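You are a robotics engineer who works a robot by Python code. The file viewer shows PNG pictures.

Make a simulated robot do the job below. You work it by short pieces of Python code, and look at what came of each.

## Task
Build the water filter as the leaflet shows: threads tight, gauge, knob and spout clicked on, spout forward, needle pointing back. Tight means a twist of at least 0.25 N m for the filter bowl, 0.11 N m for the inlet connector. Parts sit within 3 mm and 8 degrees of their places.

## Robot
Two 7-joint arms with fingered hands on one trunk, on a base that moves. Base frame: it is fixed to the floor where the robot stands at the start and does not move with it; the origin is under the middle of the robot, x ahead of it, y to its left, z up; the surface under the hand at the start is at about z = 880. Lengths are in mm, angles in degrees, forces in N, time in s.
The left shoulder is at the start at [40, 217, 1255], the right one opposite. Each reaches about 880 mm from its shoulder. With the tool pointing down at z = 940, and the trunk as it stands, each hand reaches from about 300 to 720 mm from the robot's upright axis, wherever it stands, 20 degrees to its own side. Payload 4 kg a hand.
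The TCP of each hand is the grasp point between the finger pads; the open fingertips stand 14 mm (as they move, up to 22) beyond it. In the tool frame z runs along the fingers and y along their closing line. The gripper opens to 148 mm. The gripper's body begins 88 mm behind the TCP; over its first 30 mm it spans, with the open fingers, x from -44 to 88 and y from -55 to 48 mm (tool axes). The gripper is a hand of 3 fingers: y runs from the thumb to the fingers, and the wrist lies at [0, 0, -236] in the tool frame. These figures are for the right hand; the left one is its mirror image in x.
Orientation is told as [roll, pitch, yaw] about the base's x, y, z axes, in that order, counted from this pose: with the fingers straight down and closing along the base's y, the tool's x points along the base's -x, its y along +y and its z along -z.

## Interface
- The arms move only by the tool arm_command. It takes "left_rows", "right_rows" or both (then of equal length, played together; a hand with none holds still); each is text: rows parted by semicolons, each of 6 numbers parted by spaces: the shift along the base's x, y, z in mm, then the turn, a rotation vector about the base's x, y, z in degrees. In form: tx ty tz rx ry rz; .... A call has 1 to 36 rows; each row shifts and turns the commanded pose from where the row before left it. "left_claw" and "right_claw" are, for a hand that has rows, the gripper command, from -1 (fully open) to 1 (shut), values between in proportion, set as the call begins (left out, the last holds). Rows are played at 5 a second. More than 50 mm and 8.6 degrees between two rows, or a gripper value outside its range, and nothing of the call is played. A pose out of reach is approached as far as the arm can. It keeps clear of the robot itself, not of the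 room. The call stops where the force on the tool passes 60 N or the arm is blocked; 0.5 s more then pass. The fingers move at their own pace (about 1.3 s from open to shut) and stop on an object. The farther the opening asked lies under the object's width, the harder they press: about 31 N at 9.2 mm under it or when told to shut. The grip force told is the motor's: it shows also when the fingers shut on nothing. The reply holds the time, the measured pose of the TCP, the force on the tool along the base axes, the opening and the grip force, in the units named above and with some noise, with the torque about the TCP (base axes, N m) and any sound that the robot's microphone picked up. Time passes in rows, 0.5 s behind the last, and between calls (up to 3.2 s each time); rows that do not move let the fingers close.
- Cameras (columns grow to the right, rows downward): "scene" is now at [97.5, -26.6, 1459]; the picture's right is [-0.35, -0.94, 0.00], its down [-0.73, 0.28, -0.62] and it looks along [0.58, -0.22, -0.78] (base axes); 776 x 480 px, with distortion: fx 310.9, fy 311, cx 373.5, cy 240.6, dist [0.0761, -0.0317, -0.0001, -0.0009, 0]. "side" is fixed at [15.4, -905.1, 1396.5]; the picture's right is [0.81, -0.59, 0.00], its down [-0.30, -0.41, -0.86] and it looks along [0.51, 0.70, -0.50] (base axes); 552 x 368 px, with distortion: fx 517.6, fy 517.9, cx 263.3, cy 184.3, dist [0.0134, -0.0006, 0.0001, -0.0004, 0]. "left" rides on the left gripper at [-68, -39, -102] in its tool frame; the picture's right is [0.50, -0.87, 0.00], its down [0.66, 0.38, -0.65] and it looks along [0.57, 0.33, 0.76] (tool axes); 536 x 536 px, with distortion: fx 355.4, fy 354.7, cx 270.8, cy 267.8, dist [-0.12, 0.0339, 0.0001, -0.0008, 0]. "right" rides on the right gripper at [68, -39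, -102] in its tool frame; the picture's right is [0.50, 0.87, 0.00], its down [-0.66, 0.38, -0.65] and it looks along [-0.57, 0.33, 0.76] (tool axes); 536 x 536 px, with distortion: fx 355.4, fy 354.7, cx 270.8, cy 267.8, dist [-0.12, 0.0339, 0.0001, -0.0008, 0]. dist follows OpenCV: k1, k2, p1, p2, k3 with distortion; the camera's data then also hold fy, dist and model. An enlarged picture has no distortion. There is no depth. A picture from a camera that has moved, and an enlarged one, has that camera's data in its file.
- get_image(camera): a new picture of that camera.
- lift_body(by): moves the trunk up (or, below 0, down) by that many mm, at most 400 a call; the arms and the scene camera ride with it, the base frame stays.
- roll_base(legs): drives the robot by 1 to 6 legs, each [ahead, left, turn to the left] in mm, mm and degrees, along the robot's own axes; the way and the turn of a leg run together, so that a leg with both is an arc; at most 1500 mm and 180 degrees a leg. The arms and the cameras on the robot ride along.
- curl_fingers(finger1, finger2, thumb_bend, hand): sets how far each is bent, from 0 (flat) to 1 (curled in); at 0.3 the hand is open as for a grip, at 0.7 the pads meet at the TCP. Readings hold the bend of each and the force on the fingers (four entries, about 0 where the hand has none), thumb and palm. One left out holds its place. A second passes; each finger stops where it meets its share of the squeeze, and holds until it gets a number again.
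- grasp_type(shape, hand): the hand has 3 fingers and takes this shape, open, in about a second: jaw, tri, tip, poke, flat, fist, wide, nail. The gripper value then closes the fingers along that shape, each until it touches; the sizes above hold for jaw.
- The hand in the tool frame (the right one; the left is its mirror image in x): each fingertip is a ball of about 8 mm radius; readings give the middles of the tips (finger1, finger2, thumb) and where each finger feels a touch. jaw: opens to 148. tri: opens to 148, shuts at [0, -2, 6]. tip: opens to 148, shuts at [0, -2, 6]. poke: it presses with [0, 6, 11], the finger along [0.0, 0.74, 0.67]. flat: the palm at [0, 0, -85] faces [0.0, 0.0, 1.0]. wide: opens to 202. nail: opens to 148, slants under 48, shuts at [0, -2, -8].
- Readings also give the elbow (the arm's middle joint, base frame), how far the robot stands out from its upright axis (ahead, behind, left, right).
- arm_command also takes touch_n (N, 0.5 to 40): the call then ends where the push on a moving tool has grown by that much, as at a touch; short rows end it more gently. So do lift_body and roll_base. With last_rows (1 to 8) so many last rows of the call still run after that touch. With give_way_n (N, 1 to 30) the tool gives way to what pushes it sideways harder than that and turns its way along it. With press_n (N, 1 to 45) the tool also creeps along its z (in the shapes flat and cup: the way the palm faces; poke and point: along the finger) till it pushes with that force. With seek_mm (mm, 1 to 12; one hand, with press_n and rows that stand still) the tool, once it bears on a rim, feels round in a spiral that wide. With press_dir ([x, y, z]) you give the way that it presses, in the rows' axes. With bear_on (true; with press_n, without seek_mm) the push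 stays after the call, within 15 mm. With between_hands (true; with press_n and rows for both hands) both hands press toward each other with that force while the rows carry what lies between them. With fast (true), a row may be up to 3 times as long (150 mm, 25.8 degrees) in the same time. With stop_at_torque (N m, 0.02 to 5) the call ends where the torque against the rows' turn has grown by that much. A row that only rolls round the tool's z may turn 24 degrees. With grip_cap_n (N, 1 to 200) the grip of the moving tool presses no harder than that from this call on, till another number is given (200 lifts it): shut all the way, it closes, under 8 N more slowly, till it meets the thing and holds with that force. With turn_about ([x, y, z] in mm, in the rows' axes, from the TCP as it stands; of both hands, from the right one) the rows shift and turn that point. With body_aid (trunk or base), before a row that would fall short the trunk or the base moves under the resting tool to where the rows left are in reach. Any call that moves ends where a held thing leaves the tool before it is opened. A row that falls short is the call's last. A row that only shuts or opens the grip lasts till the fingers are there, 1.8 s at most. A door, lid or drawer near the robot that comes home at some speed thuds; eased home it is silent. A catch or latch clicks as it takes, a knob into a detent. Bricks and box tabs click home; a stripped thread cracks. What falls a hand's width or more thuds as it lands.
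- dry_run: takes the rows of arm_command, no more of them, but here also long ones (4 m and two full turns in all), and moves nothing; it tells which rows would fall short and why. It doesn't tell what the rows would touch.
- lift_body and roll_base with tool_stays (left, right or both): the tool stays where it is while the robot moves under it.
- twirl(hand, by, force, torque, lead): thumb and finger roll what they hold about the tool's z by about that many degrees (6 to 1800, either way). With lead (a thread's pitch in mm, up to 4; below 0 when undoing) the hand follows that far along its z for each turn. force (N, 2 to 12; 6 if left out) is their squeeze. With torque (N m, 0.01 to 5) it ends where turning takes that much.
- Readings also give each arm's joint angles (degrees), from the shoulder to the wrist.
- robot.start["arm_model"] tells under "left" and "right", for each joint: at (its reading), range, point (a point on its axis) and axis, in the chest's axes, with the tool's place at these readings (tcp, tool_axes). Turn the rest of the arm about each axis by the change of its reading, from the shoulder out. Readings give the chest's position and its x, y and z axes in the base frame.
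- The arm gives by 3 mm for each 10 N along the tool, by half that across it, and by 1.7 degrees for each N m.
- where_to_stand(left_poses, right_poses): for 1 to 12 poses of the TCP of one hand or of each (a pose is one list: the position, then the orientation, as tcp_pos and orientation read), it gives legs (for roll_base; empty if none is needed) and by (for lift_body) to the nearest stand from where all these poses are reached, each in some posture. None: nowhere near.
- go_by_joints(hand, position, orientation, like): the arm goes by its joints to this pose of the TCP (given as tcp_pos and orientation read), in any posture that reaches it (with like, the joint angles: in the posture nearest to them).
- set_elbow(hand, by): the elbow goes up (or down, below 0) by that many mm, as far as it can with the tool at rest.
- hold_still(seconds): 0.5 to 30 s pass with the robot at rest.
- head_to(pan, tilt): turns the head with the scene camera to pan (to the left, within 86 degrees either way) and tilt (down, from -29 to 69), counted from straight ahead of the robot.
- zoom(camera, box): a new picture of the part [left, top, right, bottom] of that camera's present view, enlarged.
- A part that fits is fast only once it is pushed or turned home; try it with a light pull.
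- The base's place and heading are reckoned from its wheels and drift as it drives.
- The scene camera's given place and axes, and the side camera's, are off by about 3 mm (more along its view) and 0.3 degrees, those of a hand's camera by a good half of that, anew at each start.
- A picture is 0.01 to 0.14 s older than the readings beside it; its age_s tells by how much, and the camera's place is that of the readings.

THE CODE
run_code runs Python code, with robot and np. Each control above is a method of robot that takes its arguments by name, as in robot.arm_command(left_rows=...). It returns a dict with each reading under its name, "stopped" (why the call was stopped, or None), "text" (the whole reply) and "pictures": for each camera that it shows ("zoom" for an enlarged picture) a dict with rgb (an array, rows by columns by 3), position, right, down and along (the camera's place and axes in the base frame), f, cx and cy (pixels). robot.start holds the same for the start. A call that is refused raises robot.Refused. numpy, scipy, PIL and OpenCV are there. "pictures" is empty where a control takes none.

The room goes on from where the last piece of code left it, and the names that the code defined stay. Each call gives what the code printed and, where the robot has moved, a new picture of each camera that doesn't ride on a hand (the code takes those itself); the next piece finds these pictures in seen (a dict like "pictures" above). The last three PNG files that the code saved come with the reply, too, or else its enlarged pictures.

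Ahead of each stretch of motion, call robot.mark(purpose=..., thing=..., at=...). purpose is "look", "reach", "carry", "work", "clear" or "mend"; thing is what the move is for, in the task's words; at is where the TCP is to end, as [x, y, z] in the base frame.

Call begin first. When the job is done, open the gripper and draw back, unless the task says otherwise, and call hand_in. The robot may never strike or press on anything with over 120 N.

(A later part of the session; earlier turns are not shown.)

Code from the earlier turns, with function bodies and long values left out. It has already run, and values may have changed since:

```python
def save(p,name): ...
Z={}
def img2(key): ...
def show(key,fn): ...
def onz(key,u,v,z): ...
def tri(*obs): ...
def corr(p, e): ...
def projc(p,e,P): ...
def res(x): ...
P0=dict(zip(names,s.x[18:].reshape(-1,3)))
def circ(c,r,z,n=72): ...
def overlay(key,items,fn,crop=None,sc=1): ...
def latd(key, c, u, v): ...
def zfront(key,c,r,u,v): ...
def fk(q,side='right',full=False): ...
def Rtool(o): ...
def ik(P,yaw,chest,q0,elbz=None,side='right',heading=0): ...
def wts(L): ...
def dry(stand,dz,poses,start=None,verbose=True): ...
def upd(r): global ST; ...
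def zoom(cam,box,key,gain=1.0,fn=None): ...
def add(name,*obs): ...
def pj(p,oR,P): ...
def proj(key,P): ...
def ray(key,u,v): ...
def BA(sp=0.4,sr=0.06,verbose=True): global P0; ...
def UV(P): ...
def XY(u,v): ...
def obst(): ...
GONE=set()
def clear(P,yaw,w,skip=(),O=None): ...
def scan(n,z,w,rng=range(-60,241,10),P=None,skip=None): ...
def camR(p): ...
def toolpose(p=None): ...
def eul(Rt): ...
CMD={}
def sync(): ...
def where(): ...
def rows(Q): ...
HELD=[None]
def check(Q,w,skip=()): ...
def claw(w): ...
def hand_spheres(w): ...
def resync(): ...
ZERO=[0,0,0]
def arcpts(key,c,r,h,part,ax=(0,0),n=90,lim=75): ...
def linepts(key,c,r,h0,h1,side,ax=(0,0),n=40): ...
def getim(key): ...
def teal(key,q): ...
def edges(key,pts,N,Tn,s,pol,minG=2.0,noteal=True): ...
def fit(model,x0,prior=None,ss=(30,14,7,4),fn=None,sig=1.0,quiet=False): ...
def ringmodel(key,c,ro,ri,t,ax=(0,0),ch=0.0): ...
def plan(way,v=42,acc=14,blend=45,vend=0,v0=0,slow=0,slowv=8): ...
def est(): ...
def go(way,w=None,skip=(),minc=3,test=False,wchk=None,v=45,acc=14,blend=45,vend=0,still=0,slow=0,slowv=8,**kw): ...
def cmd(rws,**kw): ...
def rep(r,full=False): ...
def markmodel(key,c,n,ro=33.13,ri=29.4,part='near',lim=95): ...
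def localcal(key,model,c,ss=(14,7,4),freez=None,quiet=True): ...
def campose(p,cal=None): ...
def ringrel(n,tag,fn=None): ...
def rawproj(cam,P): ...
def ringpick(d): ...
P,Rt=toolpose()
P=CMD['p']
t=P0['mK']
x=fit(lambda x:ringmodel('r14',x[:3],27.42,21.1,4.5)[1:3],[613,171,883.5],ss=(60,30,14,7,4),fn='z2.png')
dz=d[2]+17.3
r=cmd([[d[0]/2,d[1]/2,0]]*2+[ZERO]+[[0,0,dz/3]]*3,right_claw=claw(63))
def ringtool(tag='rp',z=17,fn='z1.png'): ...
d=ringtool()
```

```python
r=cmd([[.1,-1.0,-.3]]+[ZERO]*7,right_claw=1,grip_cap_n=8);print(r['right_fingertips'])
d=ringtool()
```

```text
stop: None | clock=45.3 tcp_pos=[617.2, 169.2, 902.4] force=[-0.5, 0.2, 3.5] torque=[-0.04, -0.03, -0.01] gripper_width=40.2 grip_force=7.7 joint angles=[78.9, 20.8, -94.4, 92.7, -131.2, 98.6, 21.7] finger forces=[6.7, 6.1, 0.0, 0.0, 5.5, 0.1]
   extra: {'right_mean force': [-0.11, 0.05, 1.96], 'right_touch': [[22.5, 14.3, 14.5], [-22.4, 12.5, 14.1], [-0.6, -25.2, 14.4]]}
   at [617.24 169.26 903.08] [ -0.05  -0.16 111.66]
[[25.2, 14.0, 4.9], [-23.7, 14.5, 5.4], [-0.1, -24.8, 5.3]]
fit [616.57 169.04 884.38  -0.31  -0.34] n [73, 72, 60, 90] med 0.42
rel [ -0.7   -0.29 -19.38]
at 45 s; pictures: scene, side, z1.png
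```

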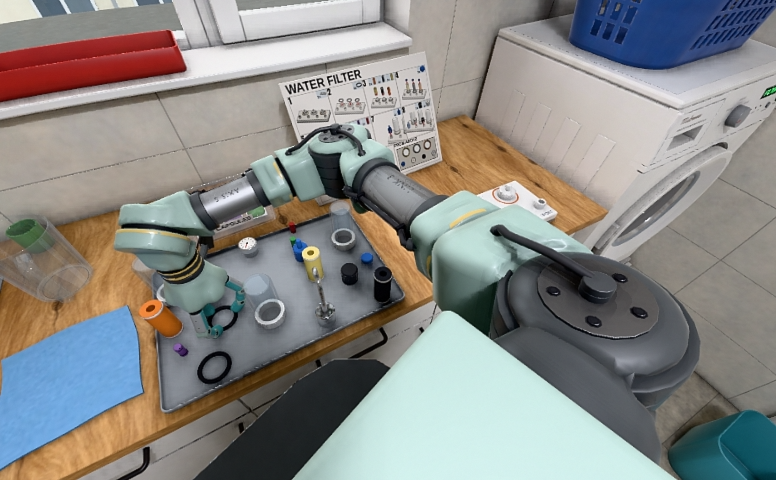

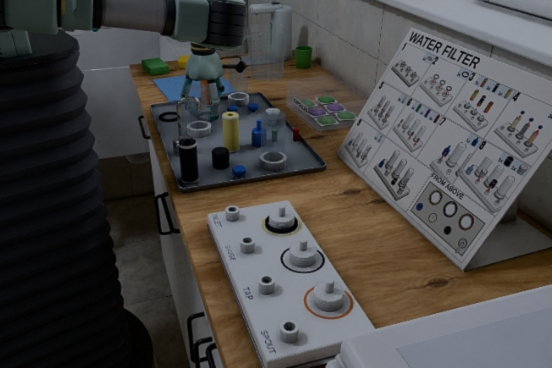

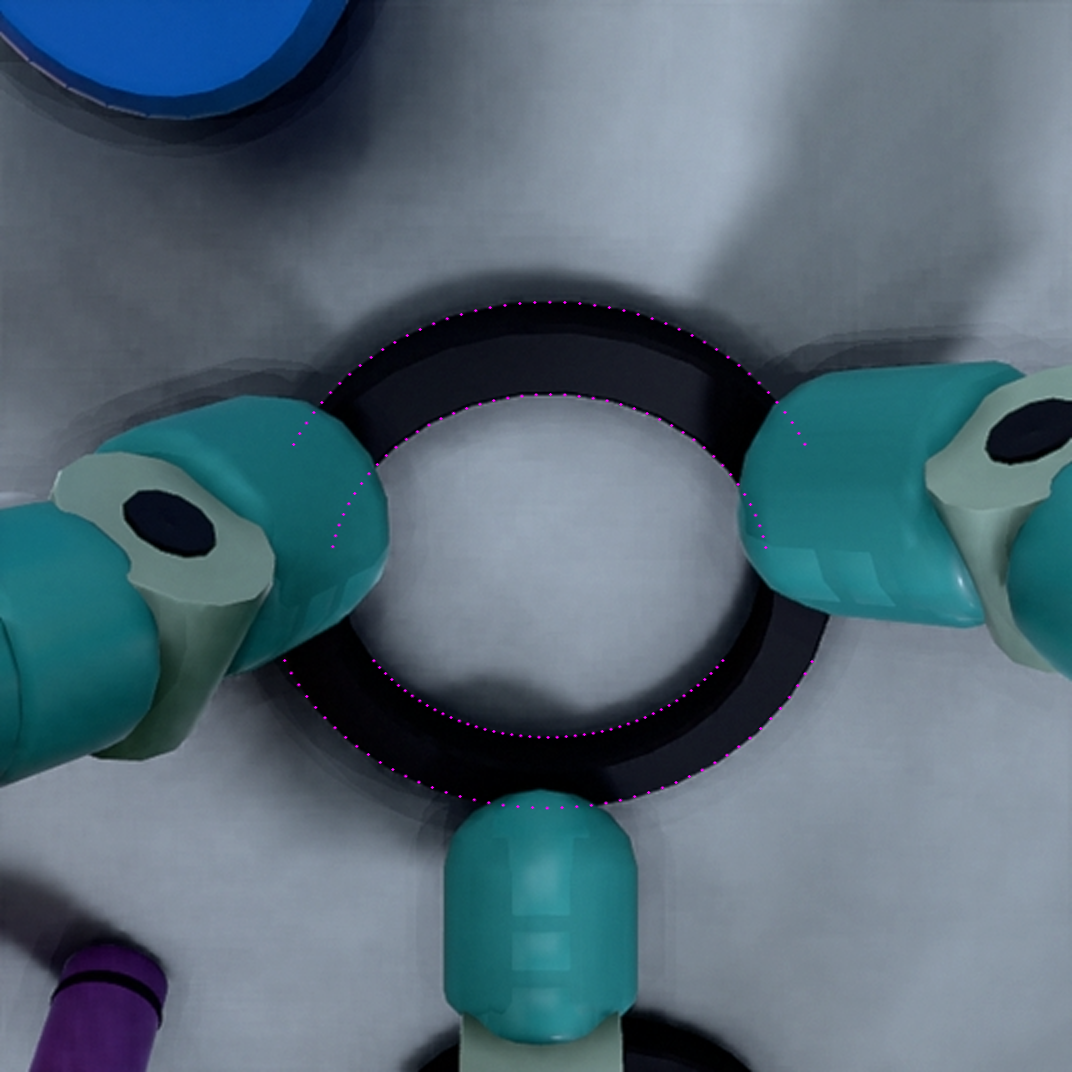

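```python
GONE.add('ring2');HELD[0]=(27.5,21);P=CMD['p'];t=P0['mK'];CMD['yaw']=112
robot.mark(purpose="carry",thing="second sealing ring",at=[t[0],t[1],940])
def pre(Qpre):
    return Qpre
def go2(prez,way,**kw):
    # slow straight start, then the path, in one call
    P=CMD['p'].copy();y=CMD['yaw'];zs=P[2]+np.r_[0,np.cumsum(prez)]
    Q0=np.array([[P[0],P[1],z,y] for z in zs]);CMD['p']=Q0[-1,:3].copy()
    global plan
    _p=plan
    def pl(way,v,acc,blend,vend,v0,slow,slowv):
        Q=_p(way,v,acc,blend,vend,abs(prez[-1])*.7,0,0);return np.vstack([Q0[:-1],Q])
    plan=pl
    try: return go(way,**kw)
    except Exception:
        CMD['p']=P;raise
    finally:
        plan=_p
        if kw.get('test'): CMD['p']=P
r=go2([1,1.5,2.5,5],[[P[0],P[1],1050,112],[t[0]+20,t[1]+70,1050],[t[0],t[1],1010,112],[t[0],t[1],955,112]],blend=[(40,70),60,25],skip=('rim','pinK'))
if not r['stopped']: d=ringrel('pinK','14','z1.png')
```

```text
rows 26 clear (22.6, 'bowl2', array([617., 169., 903., 112.])) every row is in reach
stop: None | clock=51.7 tcp_pos=[423.9, -440.9, 954.7] force=[0.7, -0.4, 0.5] torque=[-0.01, 0.02, -0.01] gripper_width=39.2 grip_force=7.7 joint angles=[92.5, 94.7, -104.2, 82.3, -116.5, 93.5, -61.7] finger forces=[5.7, 5.3, 0.1, 0.1, 5.3, 0.1]
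   extra: {'right_touch': [[23.3, 14.1, 13.8], [-23.0, 12.9, 14.0], [-0.3, -25.5, 14.2]]}
   est [ 424.09 -440.59  954.6 ] aim [ 423.6  -440.92  955.    112.  ] [ -0.1   -0.23 111.7 ]
right [0.19 1.25 1.41] side [ 0.01 -0.37  0.  ] scene [-0.74  1.55  0.  ] 
fit [ 424.15 -441.43  932.85    0.01    0.65] n [74, 74, 59, 90] med 0.29
fit [ 424.48 -441.67  933.65    0.31    0.92] n [41, 63, 58, 69, 38, 59, 54, 77] med 0.53
fit [ 424.53 -441.62  933.62    0.06    0.42] n [74, 74, 59, 90, 40, 64, 59, 70, 38, 60, 55, 77] med 0.93
offset [ 0.93 -0.7  22.82]
at 52 s; pictures: scene, side, z1.png, z1_1.png, z1_2.png
```

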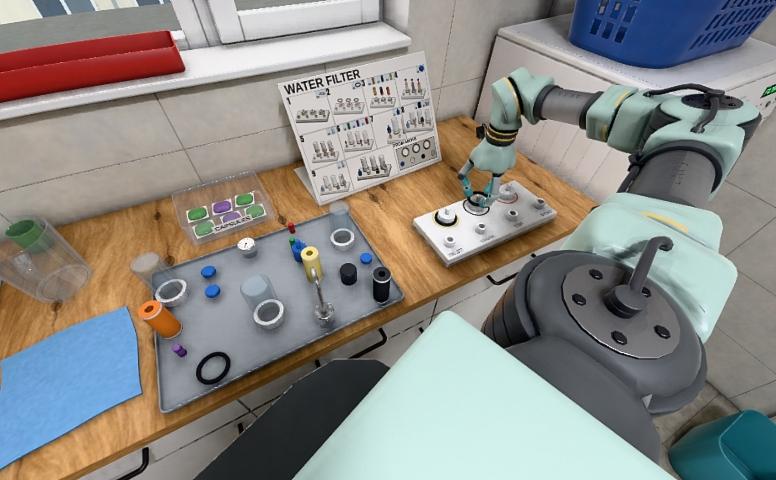

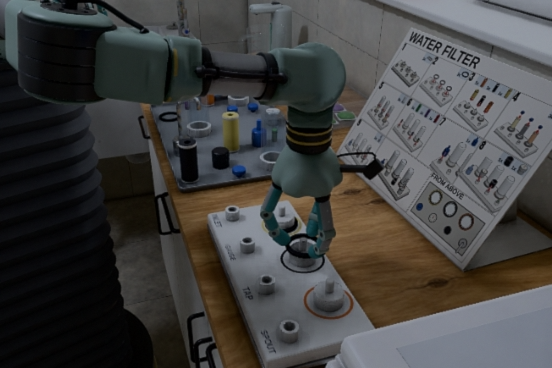

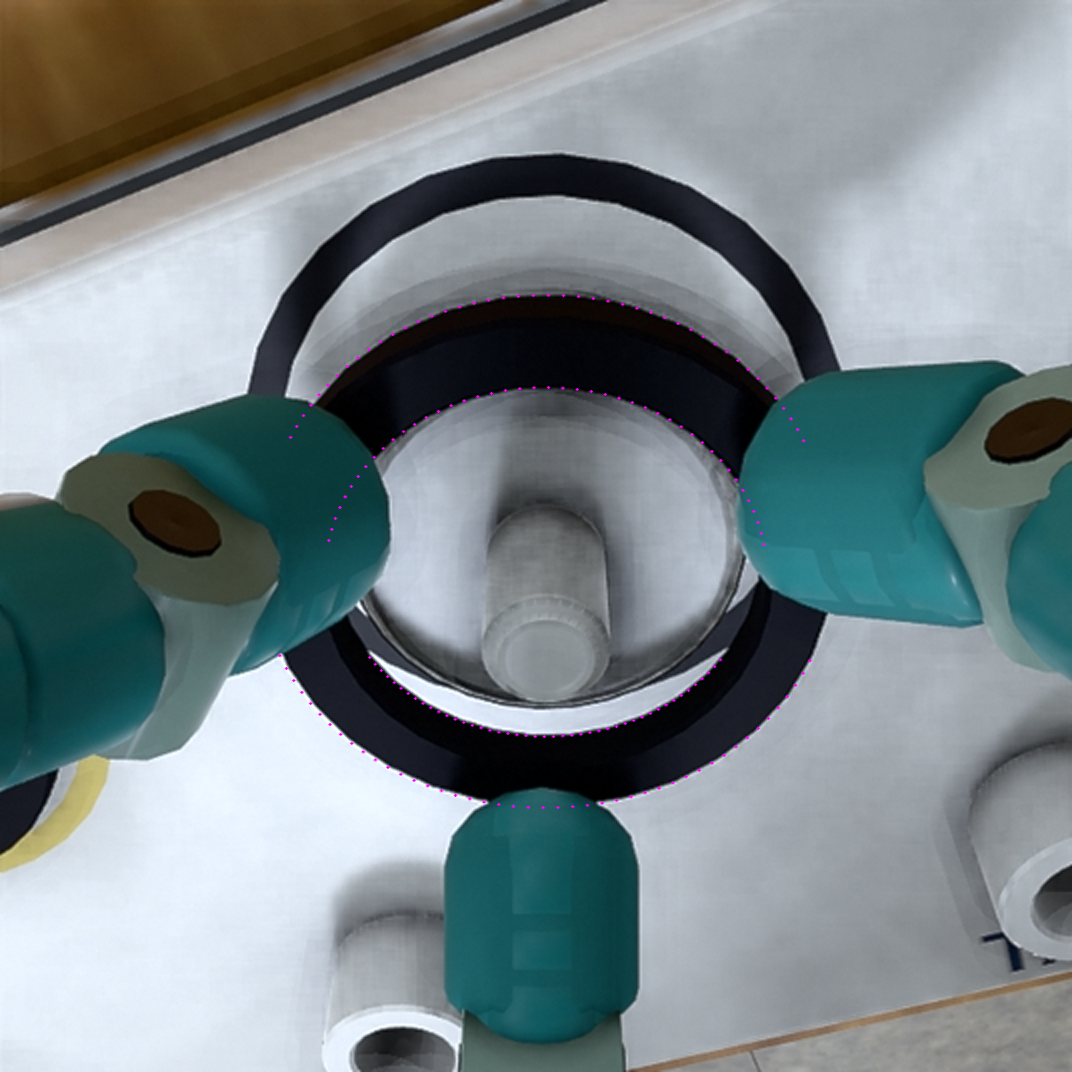

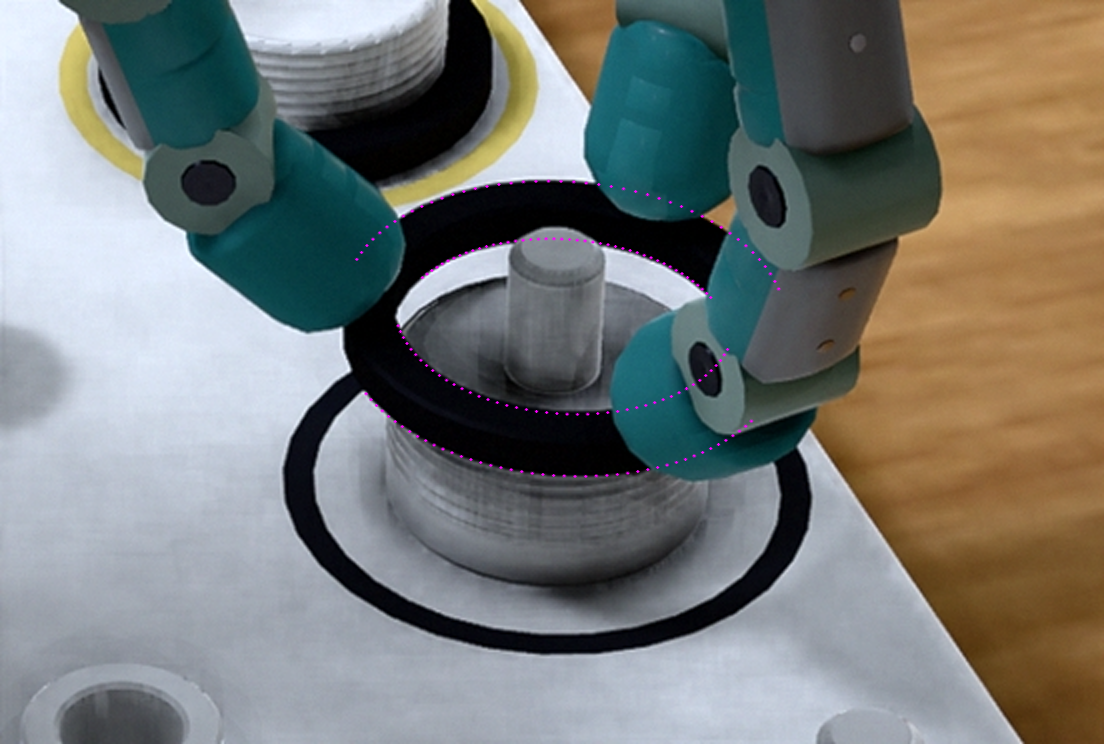

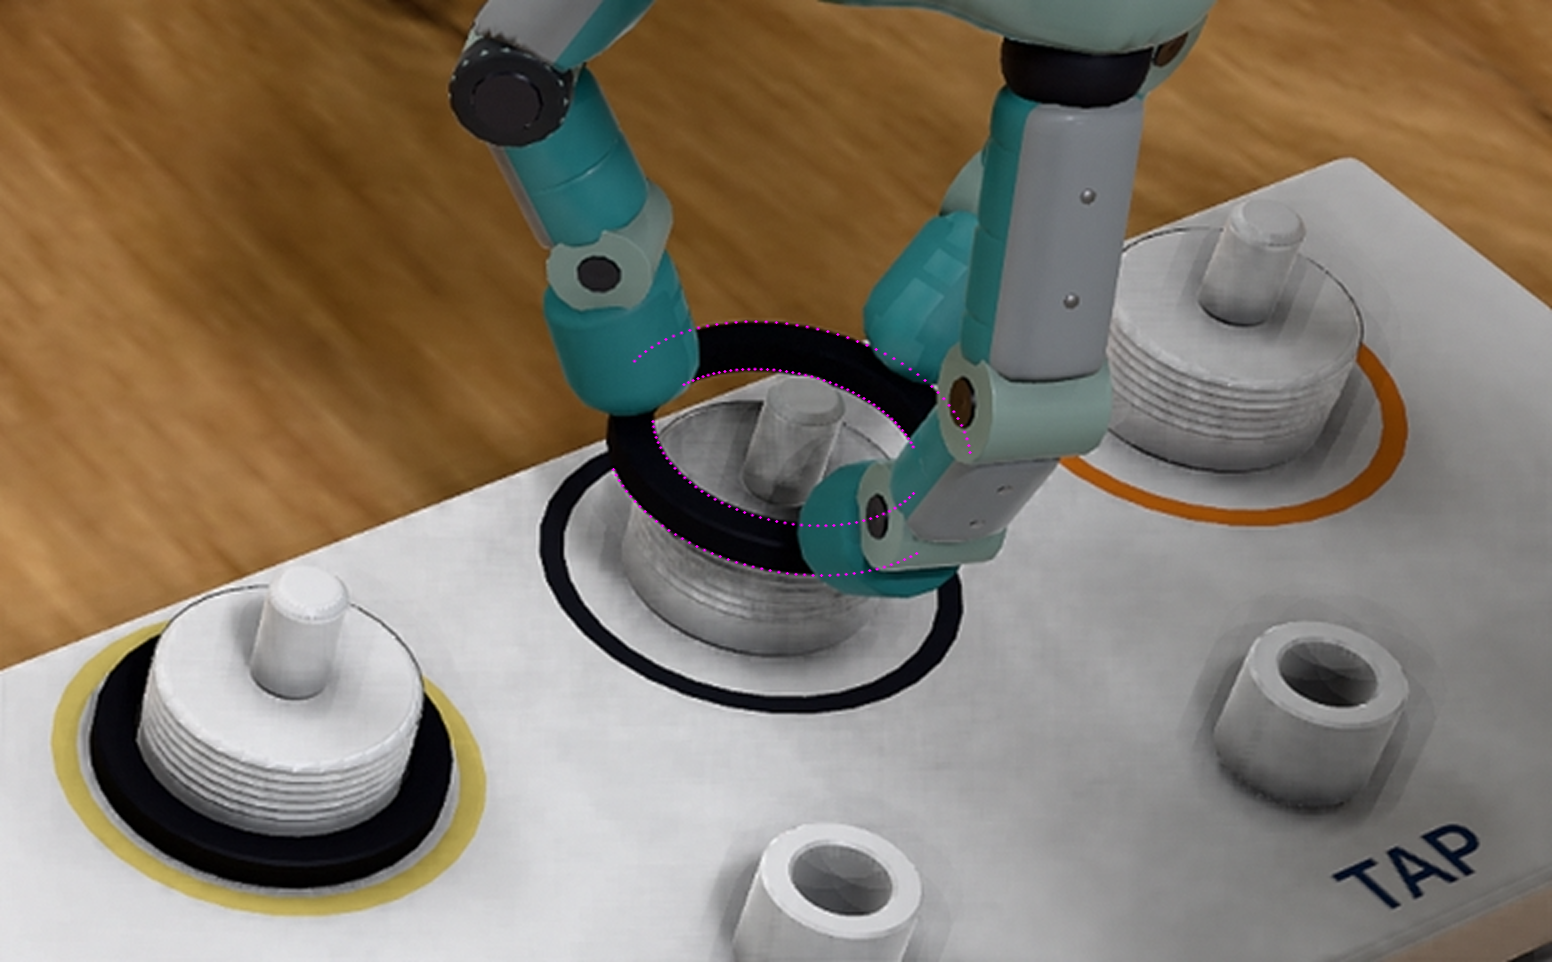

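```python
r=cmd([[-.9,.7,-1],[0,0,-1.5],[0,0,-2],[0,0,-2.5],[0,0,-2.5],[0,0,-2]],touch_n=4)
d=ringrel('pinK','15');show('r15','z1.png');show('d15','z2.png')
```

```text
stop: None | clock=53.3 tcp_pos=[423.2, -440.0, 940.6] force=[0.1, 0.8, 1.7] torque=[0.0, -0.06, 0.0] gripper_width=39.2 grip_force=8.0 joint angles=[91.3, 94.6, -105.7, 82.1, -114.5, 90.0, -60.5] finger forces=[5.8, 5.4, 0.0, 0.0, 7.0, 0.0]
   extra: {'right_touch': [[22.9, 14.6, 13.8], [-22.7, 12.9, 14.3], [0.1, -24.5, 13.7]]}
   at [ 423.62 -441.22  940.81] [ -0.23  -0.14 111.71]
right [ 1.33 -1.8   0.85] side [ 0.   -0.38  0.  ] scene [-0.62  1.48  0.  ] 
fit [ 422.47 -440.94  920.48   -0.27    0.29] n [74, 73, 60, 7] med 0.42
fit [ 422.67 -441.25  921.25    0.2     0.89] n [37, 65, 57, 0, 27, 59, 54, 1] med 0.62
fit [ 422.99 -441.31  921.53   -0.68   -0.64] n [74, 73, 59, 7, 26, 63, 58, 0, 11, 60, 56, 2] med 0.67
offset [-0.61 -0.39 10.73]
at 53 s; pictures: scene, side, z1.png, z2.png
```

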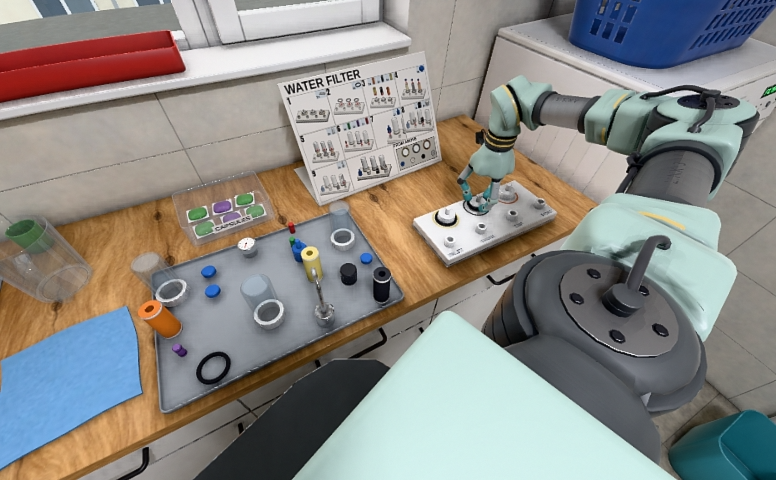

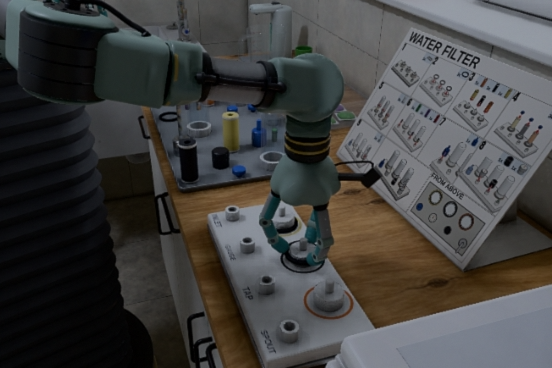

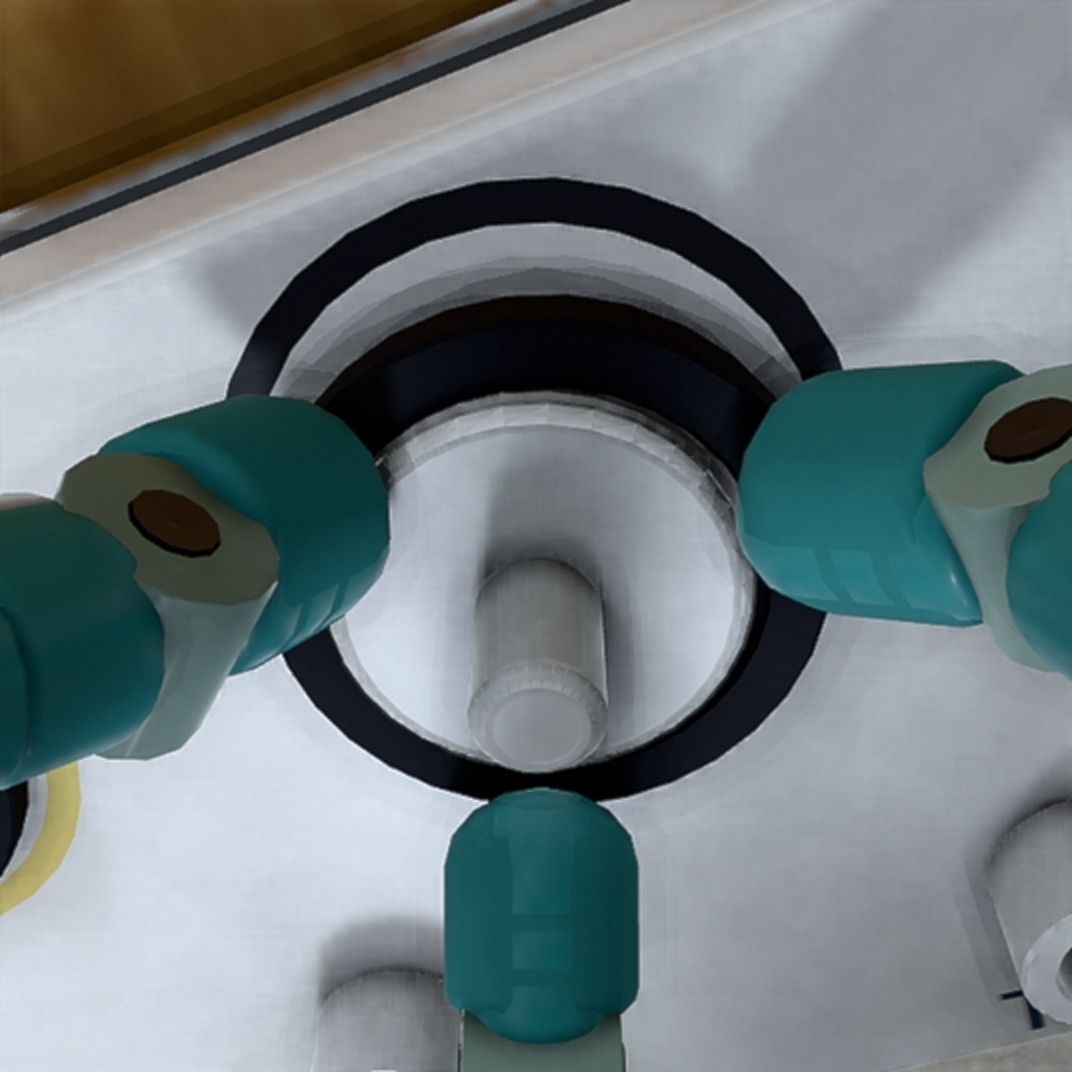

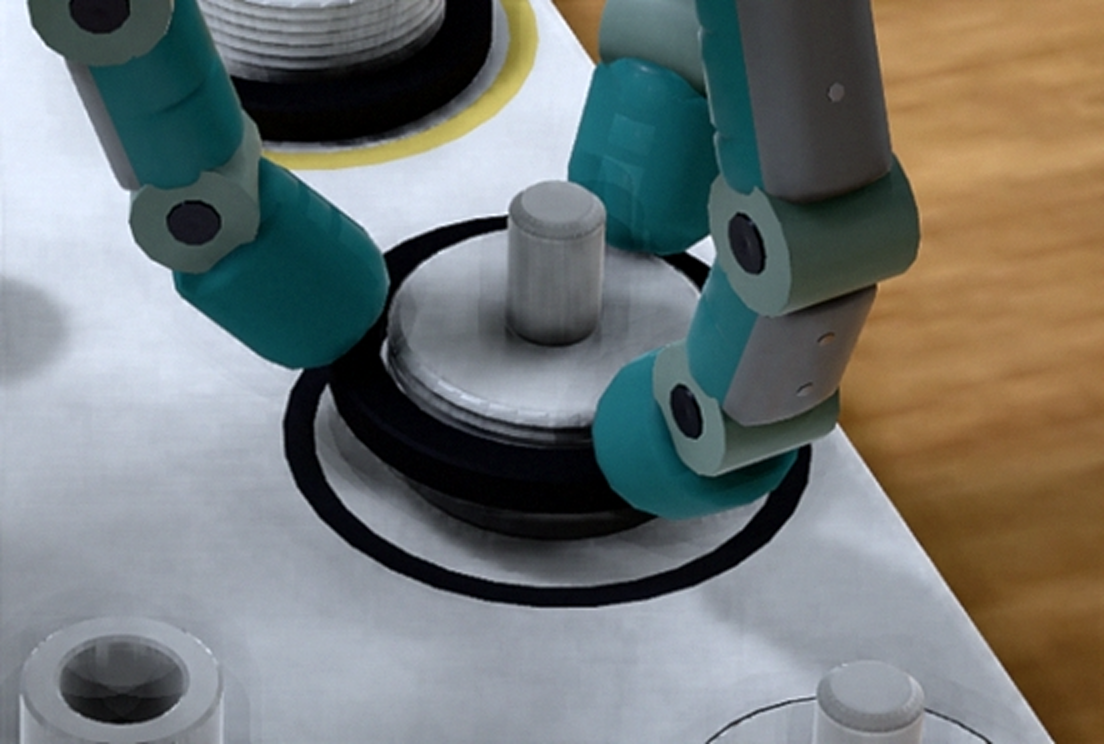

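```python
robot.mark(purpose="clear",thing="second sealing ring",at=list(CMD['p']))
r=cmd([ZERO],right_claw=claw(63));HELD[0]=None
def ringseat(n,tag):
    m=P0['m'+n[-1]];keys=[]
    for cam,key,g,h in [('right','r'+tag,1,135),('side','d'+tag,1.8,42)]:
        if cam=='right': box=[140,80,400,340]
        else:
            q=rawproj(cam,[m[0],m[1],m[2]+10]);box=[q[0]-h,q[1]-h*.75,q[0]+h,q[1]+h*.75]
        zoom(cam,box,key,g);localcal(key,lambda k,c:markmodel(k,c,n,lim=85),m,ss=(25,14,7,4));keys.append(key)
    x=fit(lambda x:sum([ringmodel(k,x[:3],27.42,21.1,4.5,x[3:5])[1:3] for k in keys],[]),[*m[:2],911.5,0,0],ss=(14,7,4));print('seat',x[:3]-m)
    show(keys[1],'z1.png')
ringseat('pinK','16')
scan('ring1',901.5,63,list(range(60,90,3))+list(range(180,205,3)))
```

```text
stop: None | clock=54.3 tcp_pos=[421.7, -440.2, 940.3] force=[-0.1, -0.1, 0.6] torque=[-0.05, 0.01, -0.03] gripper_width=62.5 grip_force=0.1 joint angles=[91.2, 94.6, -105.8, 82.1, -114.5, 89.9, -60.5] finger forces=[0.1, 0.0, 0.0, 0.0, 0.0, 0.0]
   extra: {'right_mean force': [0.29, 0.27, 0.72]}
   at [ 421.39 -440.44  940.84] [ -0.21  -0.28 111.76]
fit [ 423.21 -440.38  911.53    0.98   -0.03] n [90, 90, 69, 62] med 0.52
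seat [-0.39  0.54  0.73]
ring1 60:-0rim 63:1rim 66:3bo2 69:3bo2 72:4bo2 75:4rim 78:2rim 81:1rim 84:-0rim 87:-2rim 180:-0rim 183:1rim 186:3rim 189:4rim 192:6rim 195:4rim 198:3rim 201:1rim 204:-0rim
at 54 s; pictures: scene, side, z1.png
```

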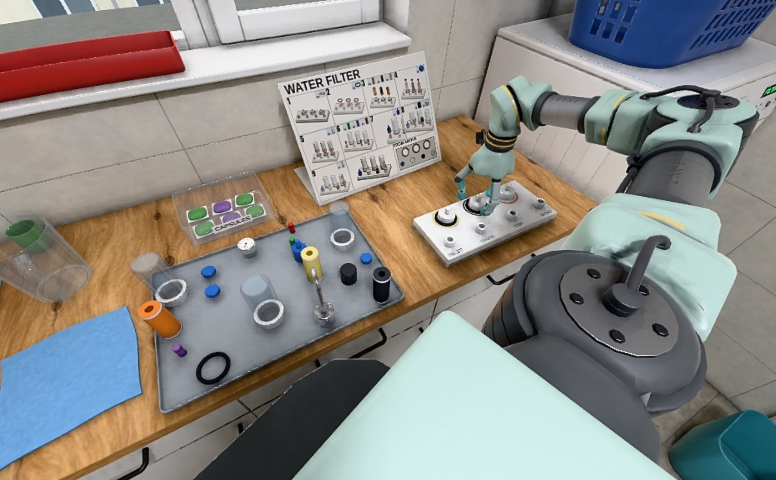

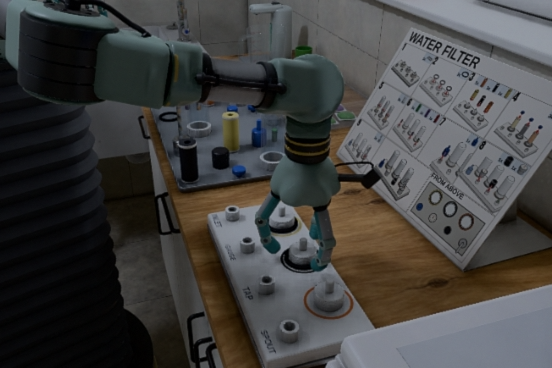

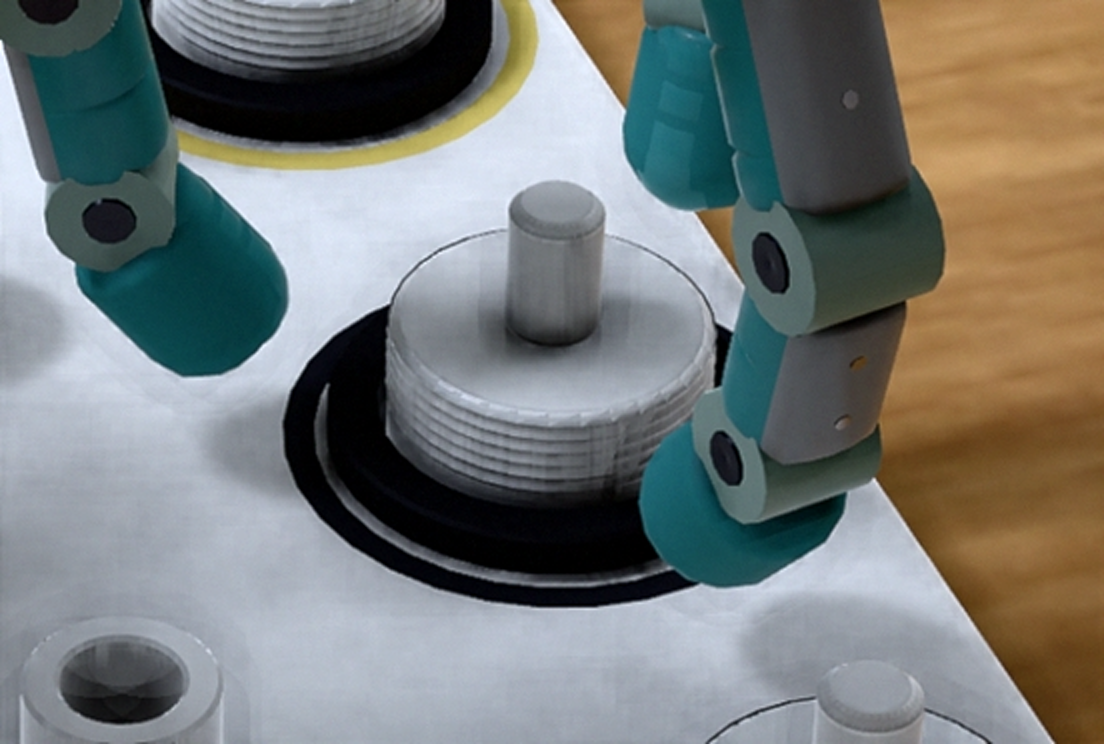

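```python
P=CMD['p'];CMD['yaw']=112;c=np.array([539.4,222.8]);P0['ring1'][:2]=c
robot.mark(purpose="reach",thing="third sealing ring",at=[c[0],c[1],901])
r=go([[P[0],P[1],1045,112],[c[0],c[1],1055,192],[c[0],c[1],920,192]],blend=[(60,90),(80,55)],skip=('ring1',),wchk=63)
d=ringtool(z=37)
```

```text
rows 23 clear (10.6, 'pinK', array([ 421., -440.,  944.,  112.])) every row is in reach
stop: None | clock=59.4 tcp_pos=[541.0, 222.9, 919.9] force=[-0.7, -0.2, 0.2] torque=[0.0, -0.01, -0.01] gripper_width=62.8 grip_force=0.0 joint angles=[81.2, 15.6, -97.2, 106.1, -132.1, 100.1, -40.3] finger forces=[0.1, 0.0, 0.0, 0.0, 0.0, 0.0]
   est [540.56 223.22 920.24] aim [539.4 222.8 920.  192. ] [   0.03    0.08 -168.27]
fit [539.72 223.88 883.94   0.25  -0.32] n [90, 90, 90, 90] med 0.41
rel [ -1.57  -0.08 -36.88]
at 59 s; pictures: scene, side, z1.png
```

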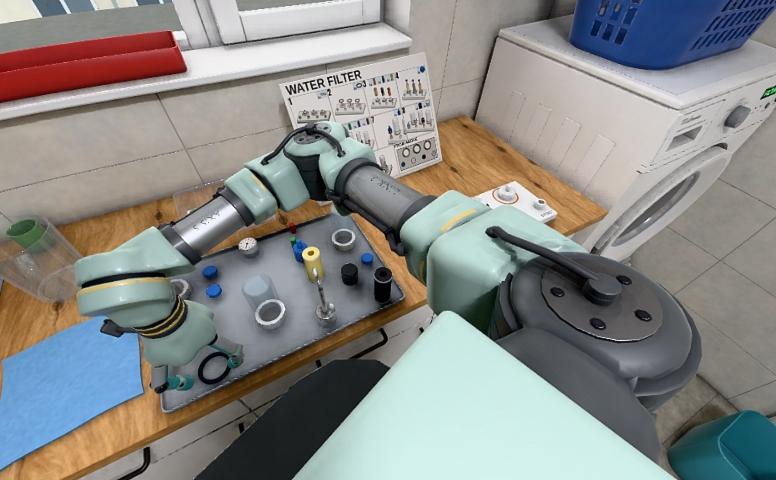

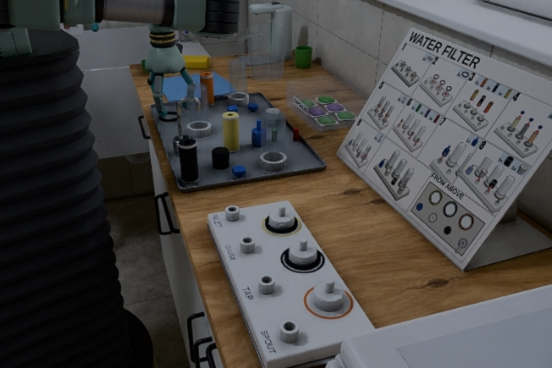

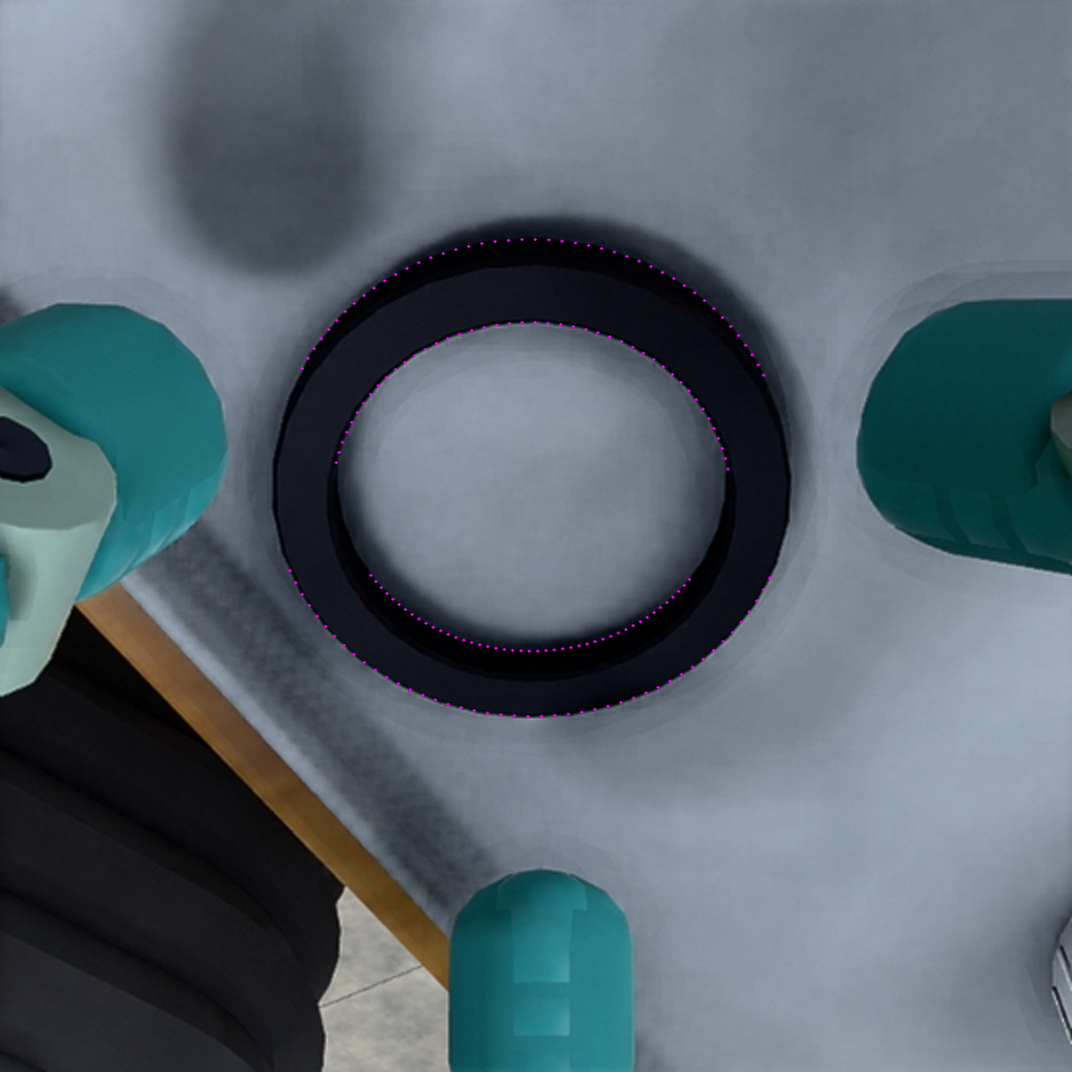

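```python
dz=d[2]+18.2
r=cmd([[d[0]*.4,d[1]*.4,dz*.25],[d[0]*.4,d[1]*.4,dz*.35],[d[0]*.2,d[1]*.2,dz*.27],[0,0,dz*.13]])
d=ringtool(z=18)
assert np.hypot(d[0],d[1])<3.5
r=cmd([[d[0]*.7,d[1]*.7,d[2]+18.2]]+[ZERO]*7,right_claw=1,grip_cap_n=8);print(r['right_fingertips'])
d=ringtool(z=19)
```

```text
stop: None | clock=61.3 tcp_pos=[540.0, 223.6, 902.2] force=[0.5, 0.7, -0.1] torque=[0.02, -0.01, 0.03] gripper_width=62.8 grip_force=0.1 joint angles=[79.3, 15.6, -98.3, 105.4, -133.5, 98.6, -39.8] finger forces=[0.1, 0.0, 0.0, 0.0, 0.0, 0.0]
   at [538.94 223.01 902.26] [  -0.11   -0.08 -168.36]
fit [537.89 223.38 884.1    0.36  -0.17] n [90, 87, 90, 90] med 0.54
rel [  0.     0.96 -18.22]
stop: None | clock=63.8 tcp_pos=[539.5, 223.4, 903.0] force=[1.1, -0.3, 5.1] torque=[0.04, 0.11, 0.0] gripper_width=39.8 grip_force=7.7 joint angles=[79.4, 15.4, -98.2, 105.2, -133.3, 98.7, -40.0] finger forces=[5.6, 7.6, 0.0, 0.0, 5.4, 0.0]
   extra: {'right_mean force': [0.5, -0.92, 3.62], 'right_touch': [[20.9, 17.8, 13.8], [-25.0, 10.0, 13.6], [3.7, -27.1, 14.0]]}
   at [538.78 222.91 903.44] [   0.03   -0.14 -168.23]
[[24.4, 13.8, 5.9], [-24.7, 14.6, 5.4], [-0.5, -24.4, 5.0]]
fit [537.65 222.23 884.31   0.31  -0.6 ] n [75, 72, 60, 90] med 0.39
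rel [ -0.4   -0.2  -19.57]
at 64 s; pictures: scene, side, z1.png
```

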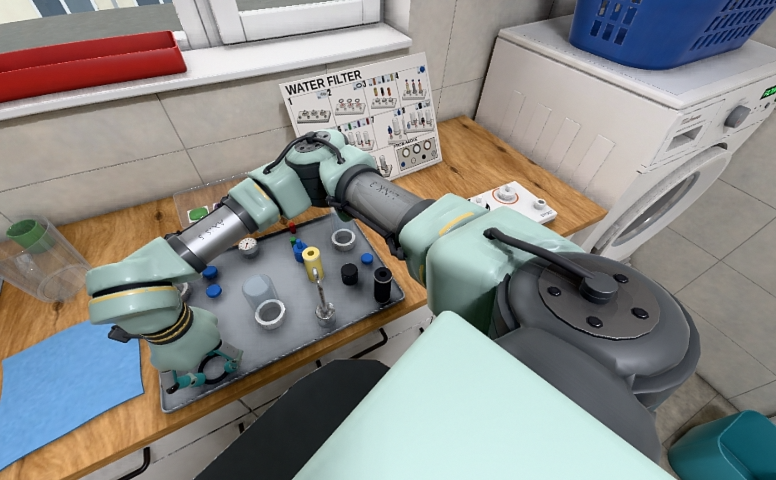

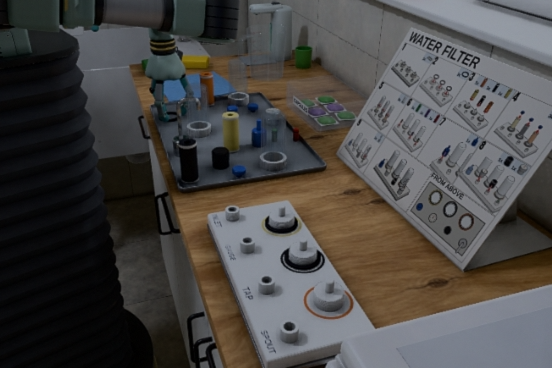

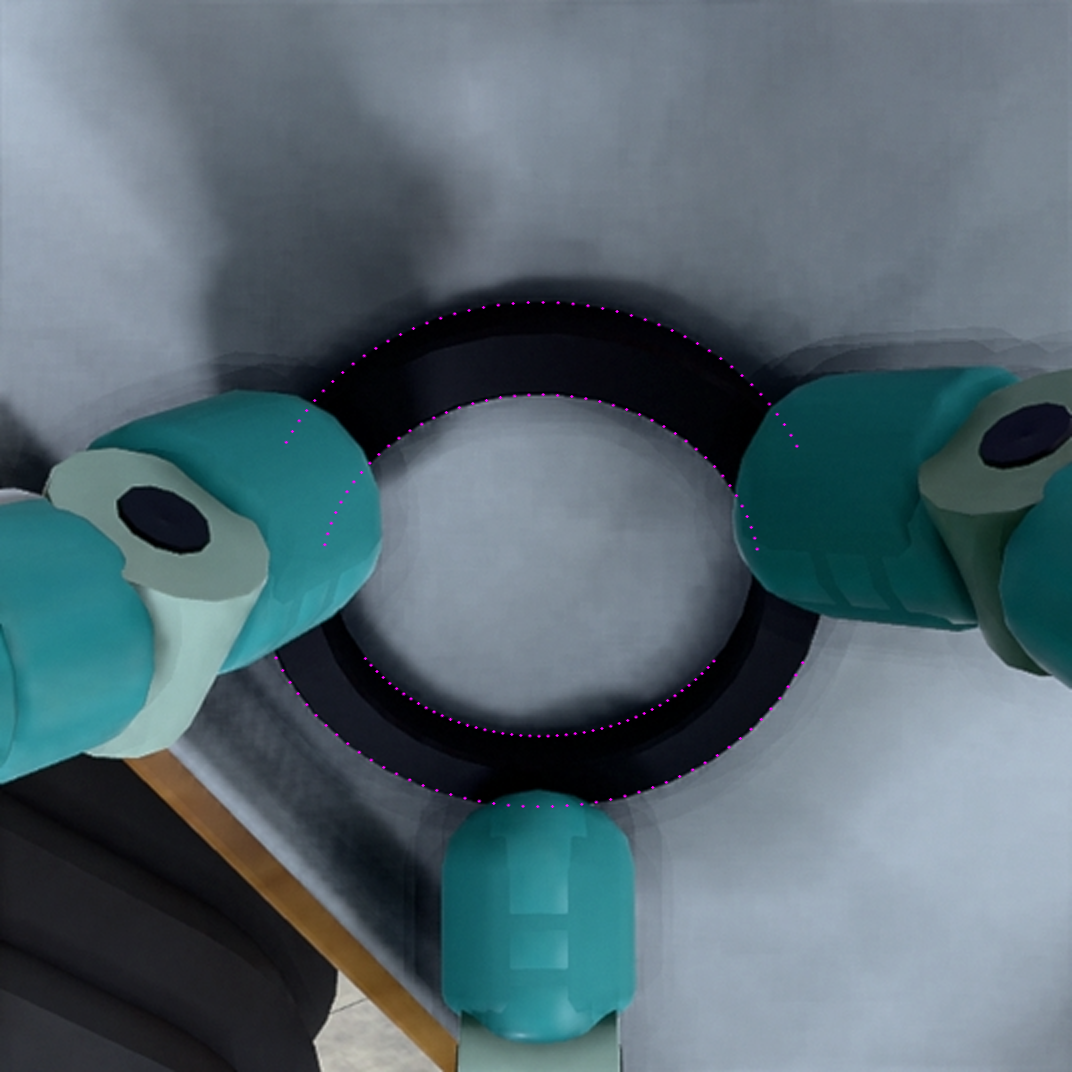

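```python
GONE.add('ring1');HELD[0]=(27.5,21);P=CMD['p'];t=P0['mO'];CMD['yaw']=192
robot.mark(purpose="carry",thing="third sealing ring",at=[t[0],t[1],940])
r=go2([1,1.5,2.5,5],[[P[0],P[1],1055,192],[t[0]+15,t[1]+80,1055],[t[0],t[1],1010,100],[t[0],t[1],954.5,100]],blend=[(50,60),60,25],skip=('rim','pinO'))
if not r['stopped']: d=ringrel('pinO','17','z1.png')
```

```text
rows 29 clear (22.0, 'held-spoutB', array([ 502.,   32., 1055.,  169.])) every row is in reach
stop: None | clock=70.7 tcp_pos=[395.0, -528.9, 953.4] force=[0.3, 0.2, 1.0] torque=[-0.05, 0.03, -0.02] gripper_width=40.1 grip_force=7.9 joint angles=[83.9, 91.6, -98.6, 58.6, -109.3, 92.3, -70.7] finger forces=[5.6, 5.3, 0.0, 0.0, 5.0, 0.1]
   extra: {'right_touch': [[20.7, 17.2, 14.3], [-26.3, 8.0, 13.7], [4.0, -27.6, 14.4]]}
   est [ 395.   -529.69  953.66] aim [ 393.99 -530.89  954.5   100.  ] [-0.24 -0.28 99.7 ]
right [0.78 0.06 1.61] side [-0.03 -0.45  0.  ] scene [-0.97  1.88  0.  ] 
fit [ 395.51 -528.64  931.51   -0.24   -0.02] n [75, 75, 60, 90] med 0.35
fit [ 395.75 -529.03  932.22   -0.02    0.53] n [43, 67, 47, 81, 41, 53, 50, 47] med 0.44
fit [ 395.78 -528.93  932.18   -0.53   -0.  ] n [75, 75, 60, 90, 42, 64, 47, 81, 40, 54, 52, 47] med 0.9
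offset [ 1.79  1.96 21.38]
at 71 s; pictures: scene, side, z1.png, z1_1.png, z1_2.png
```

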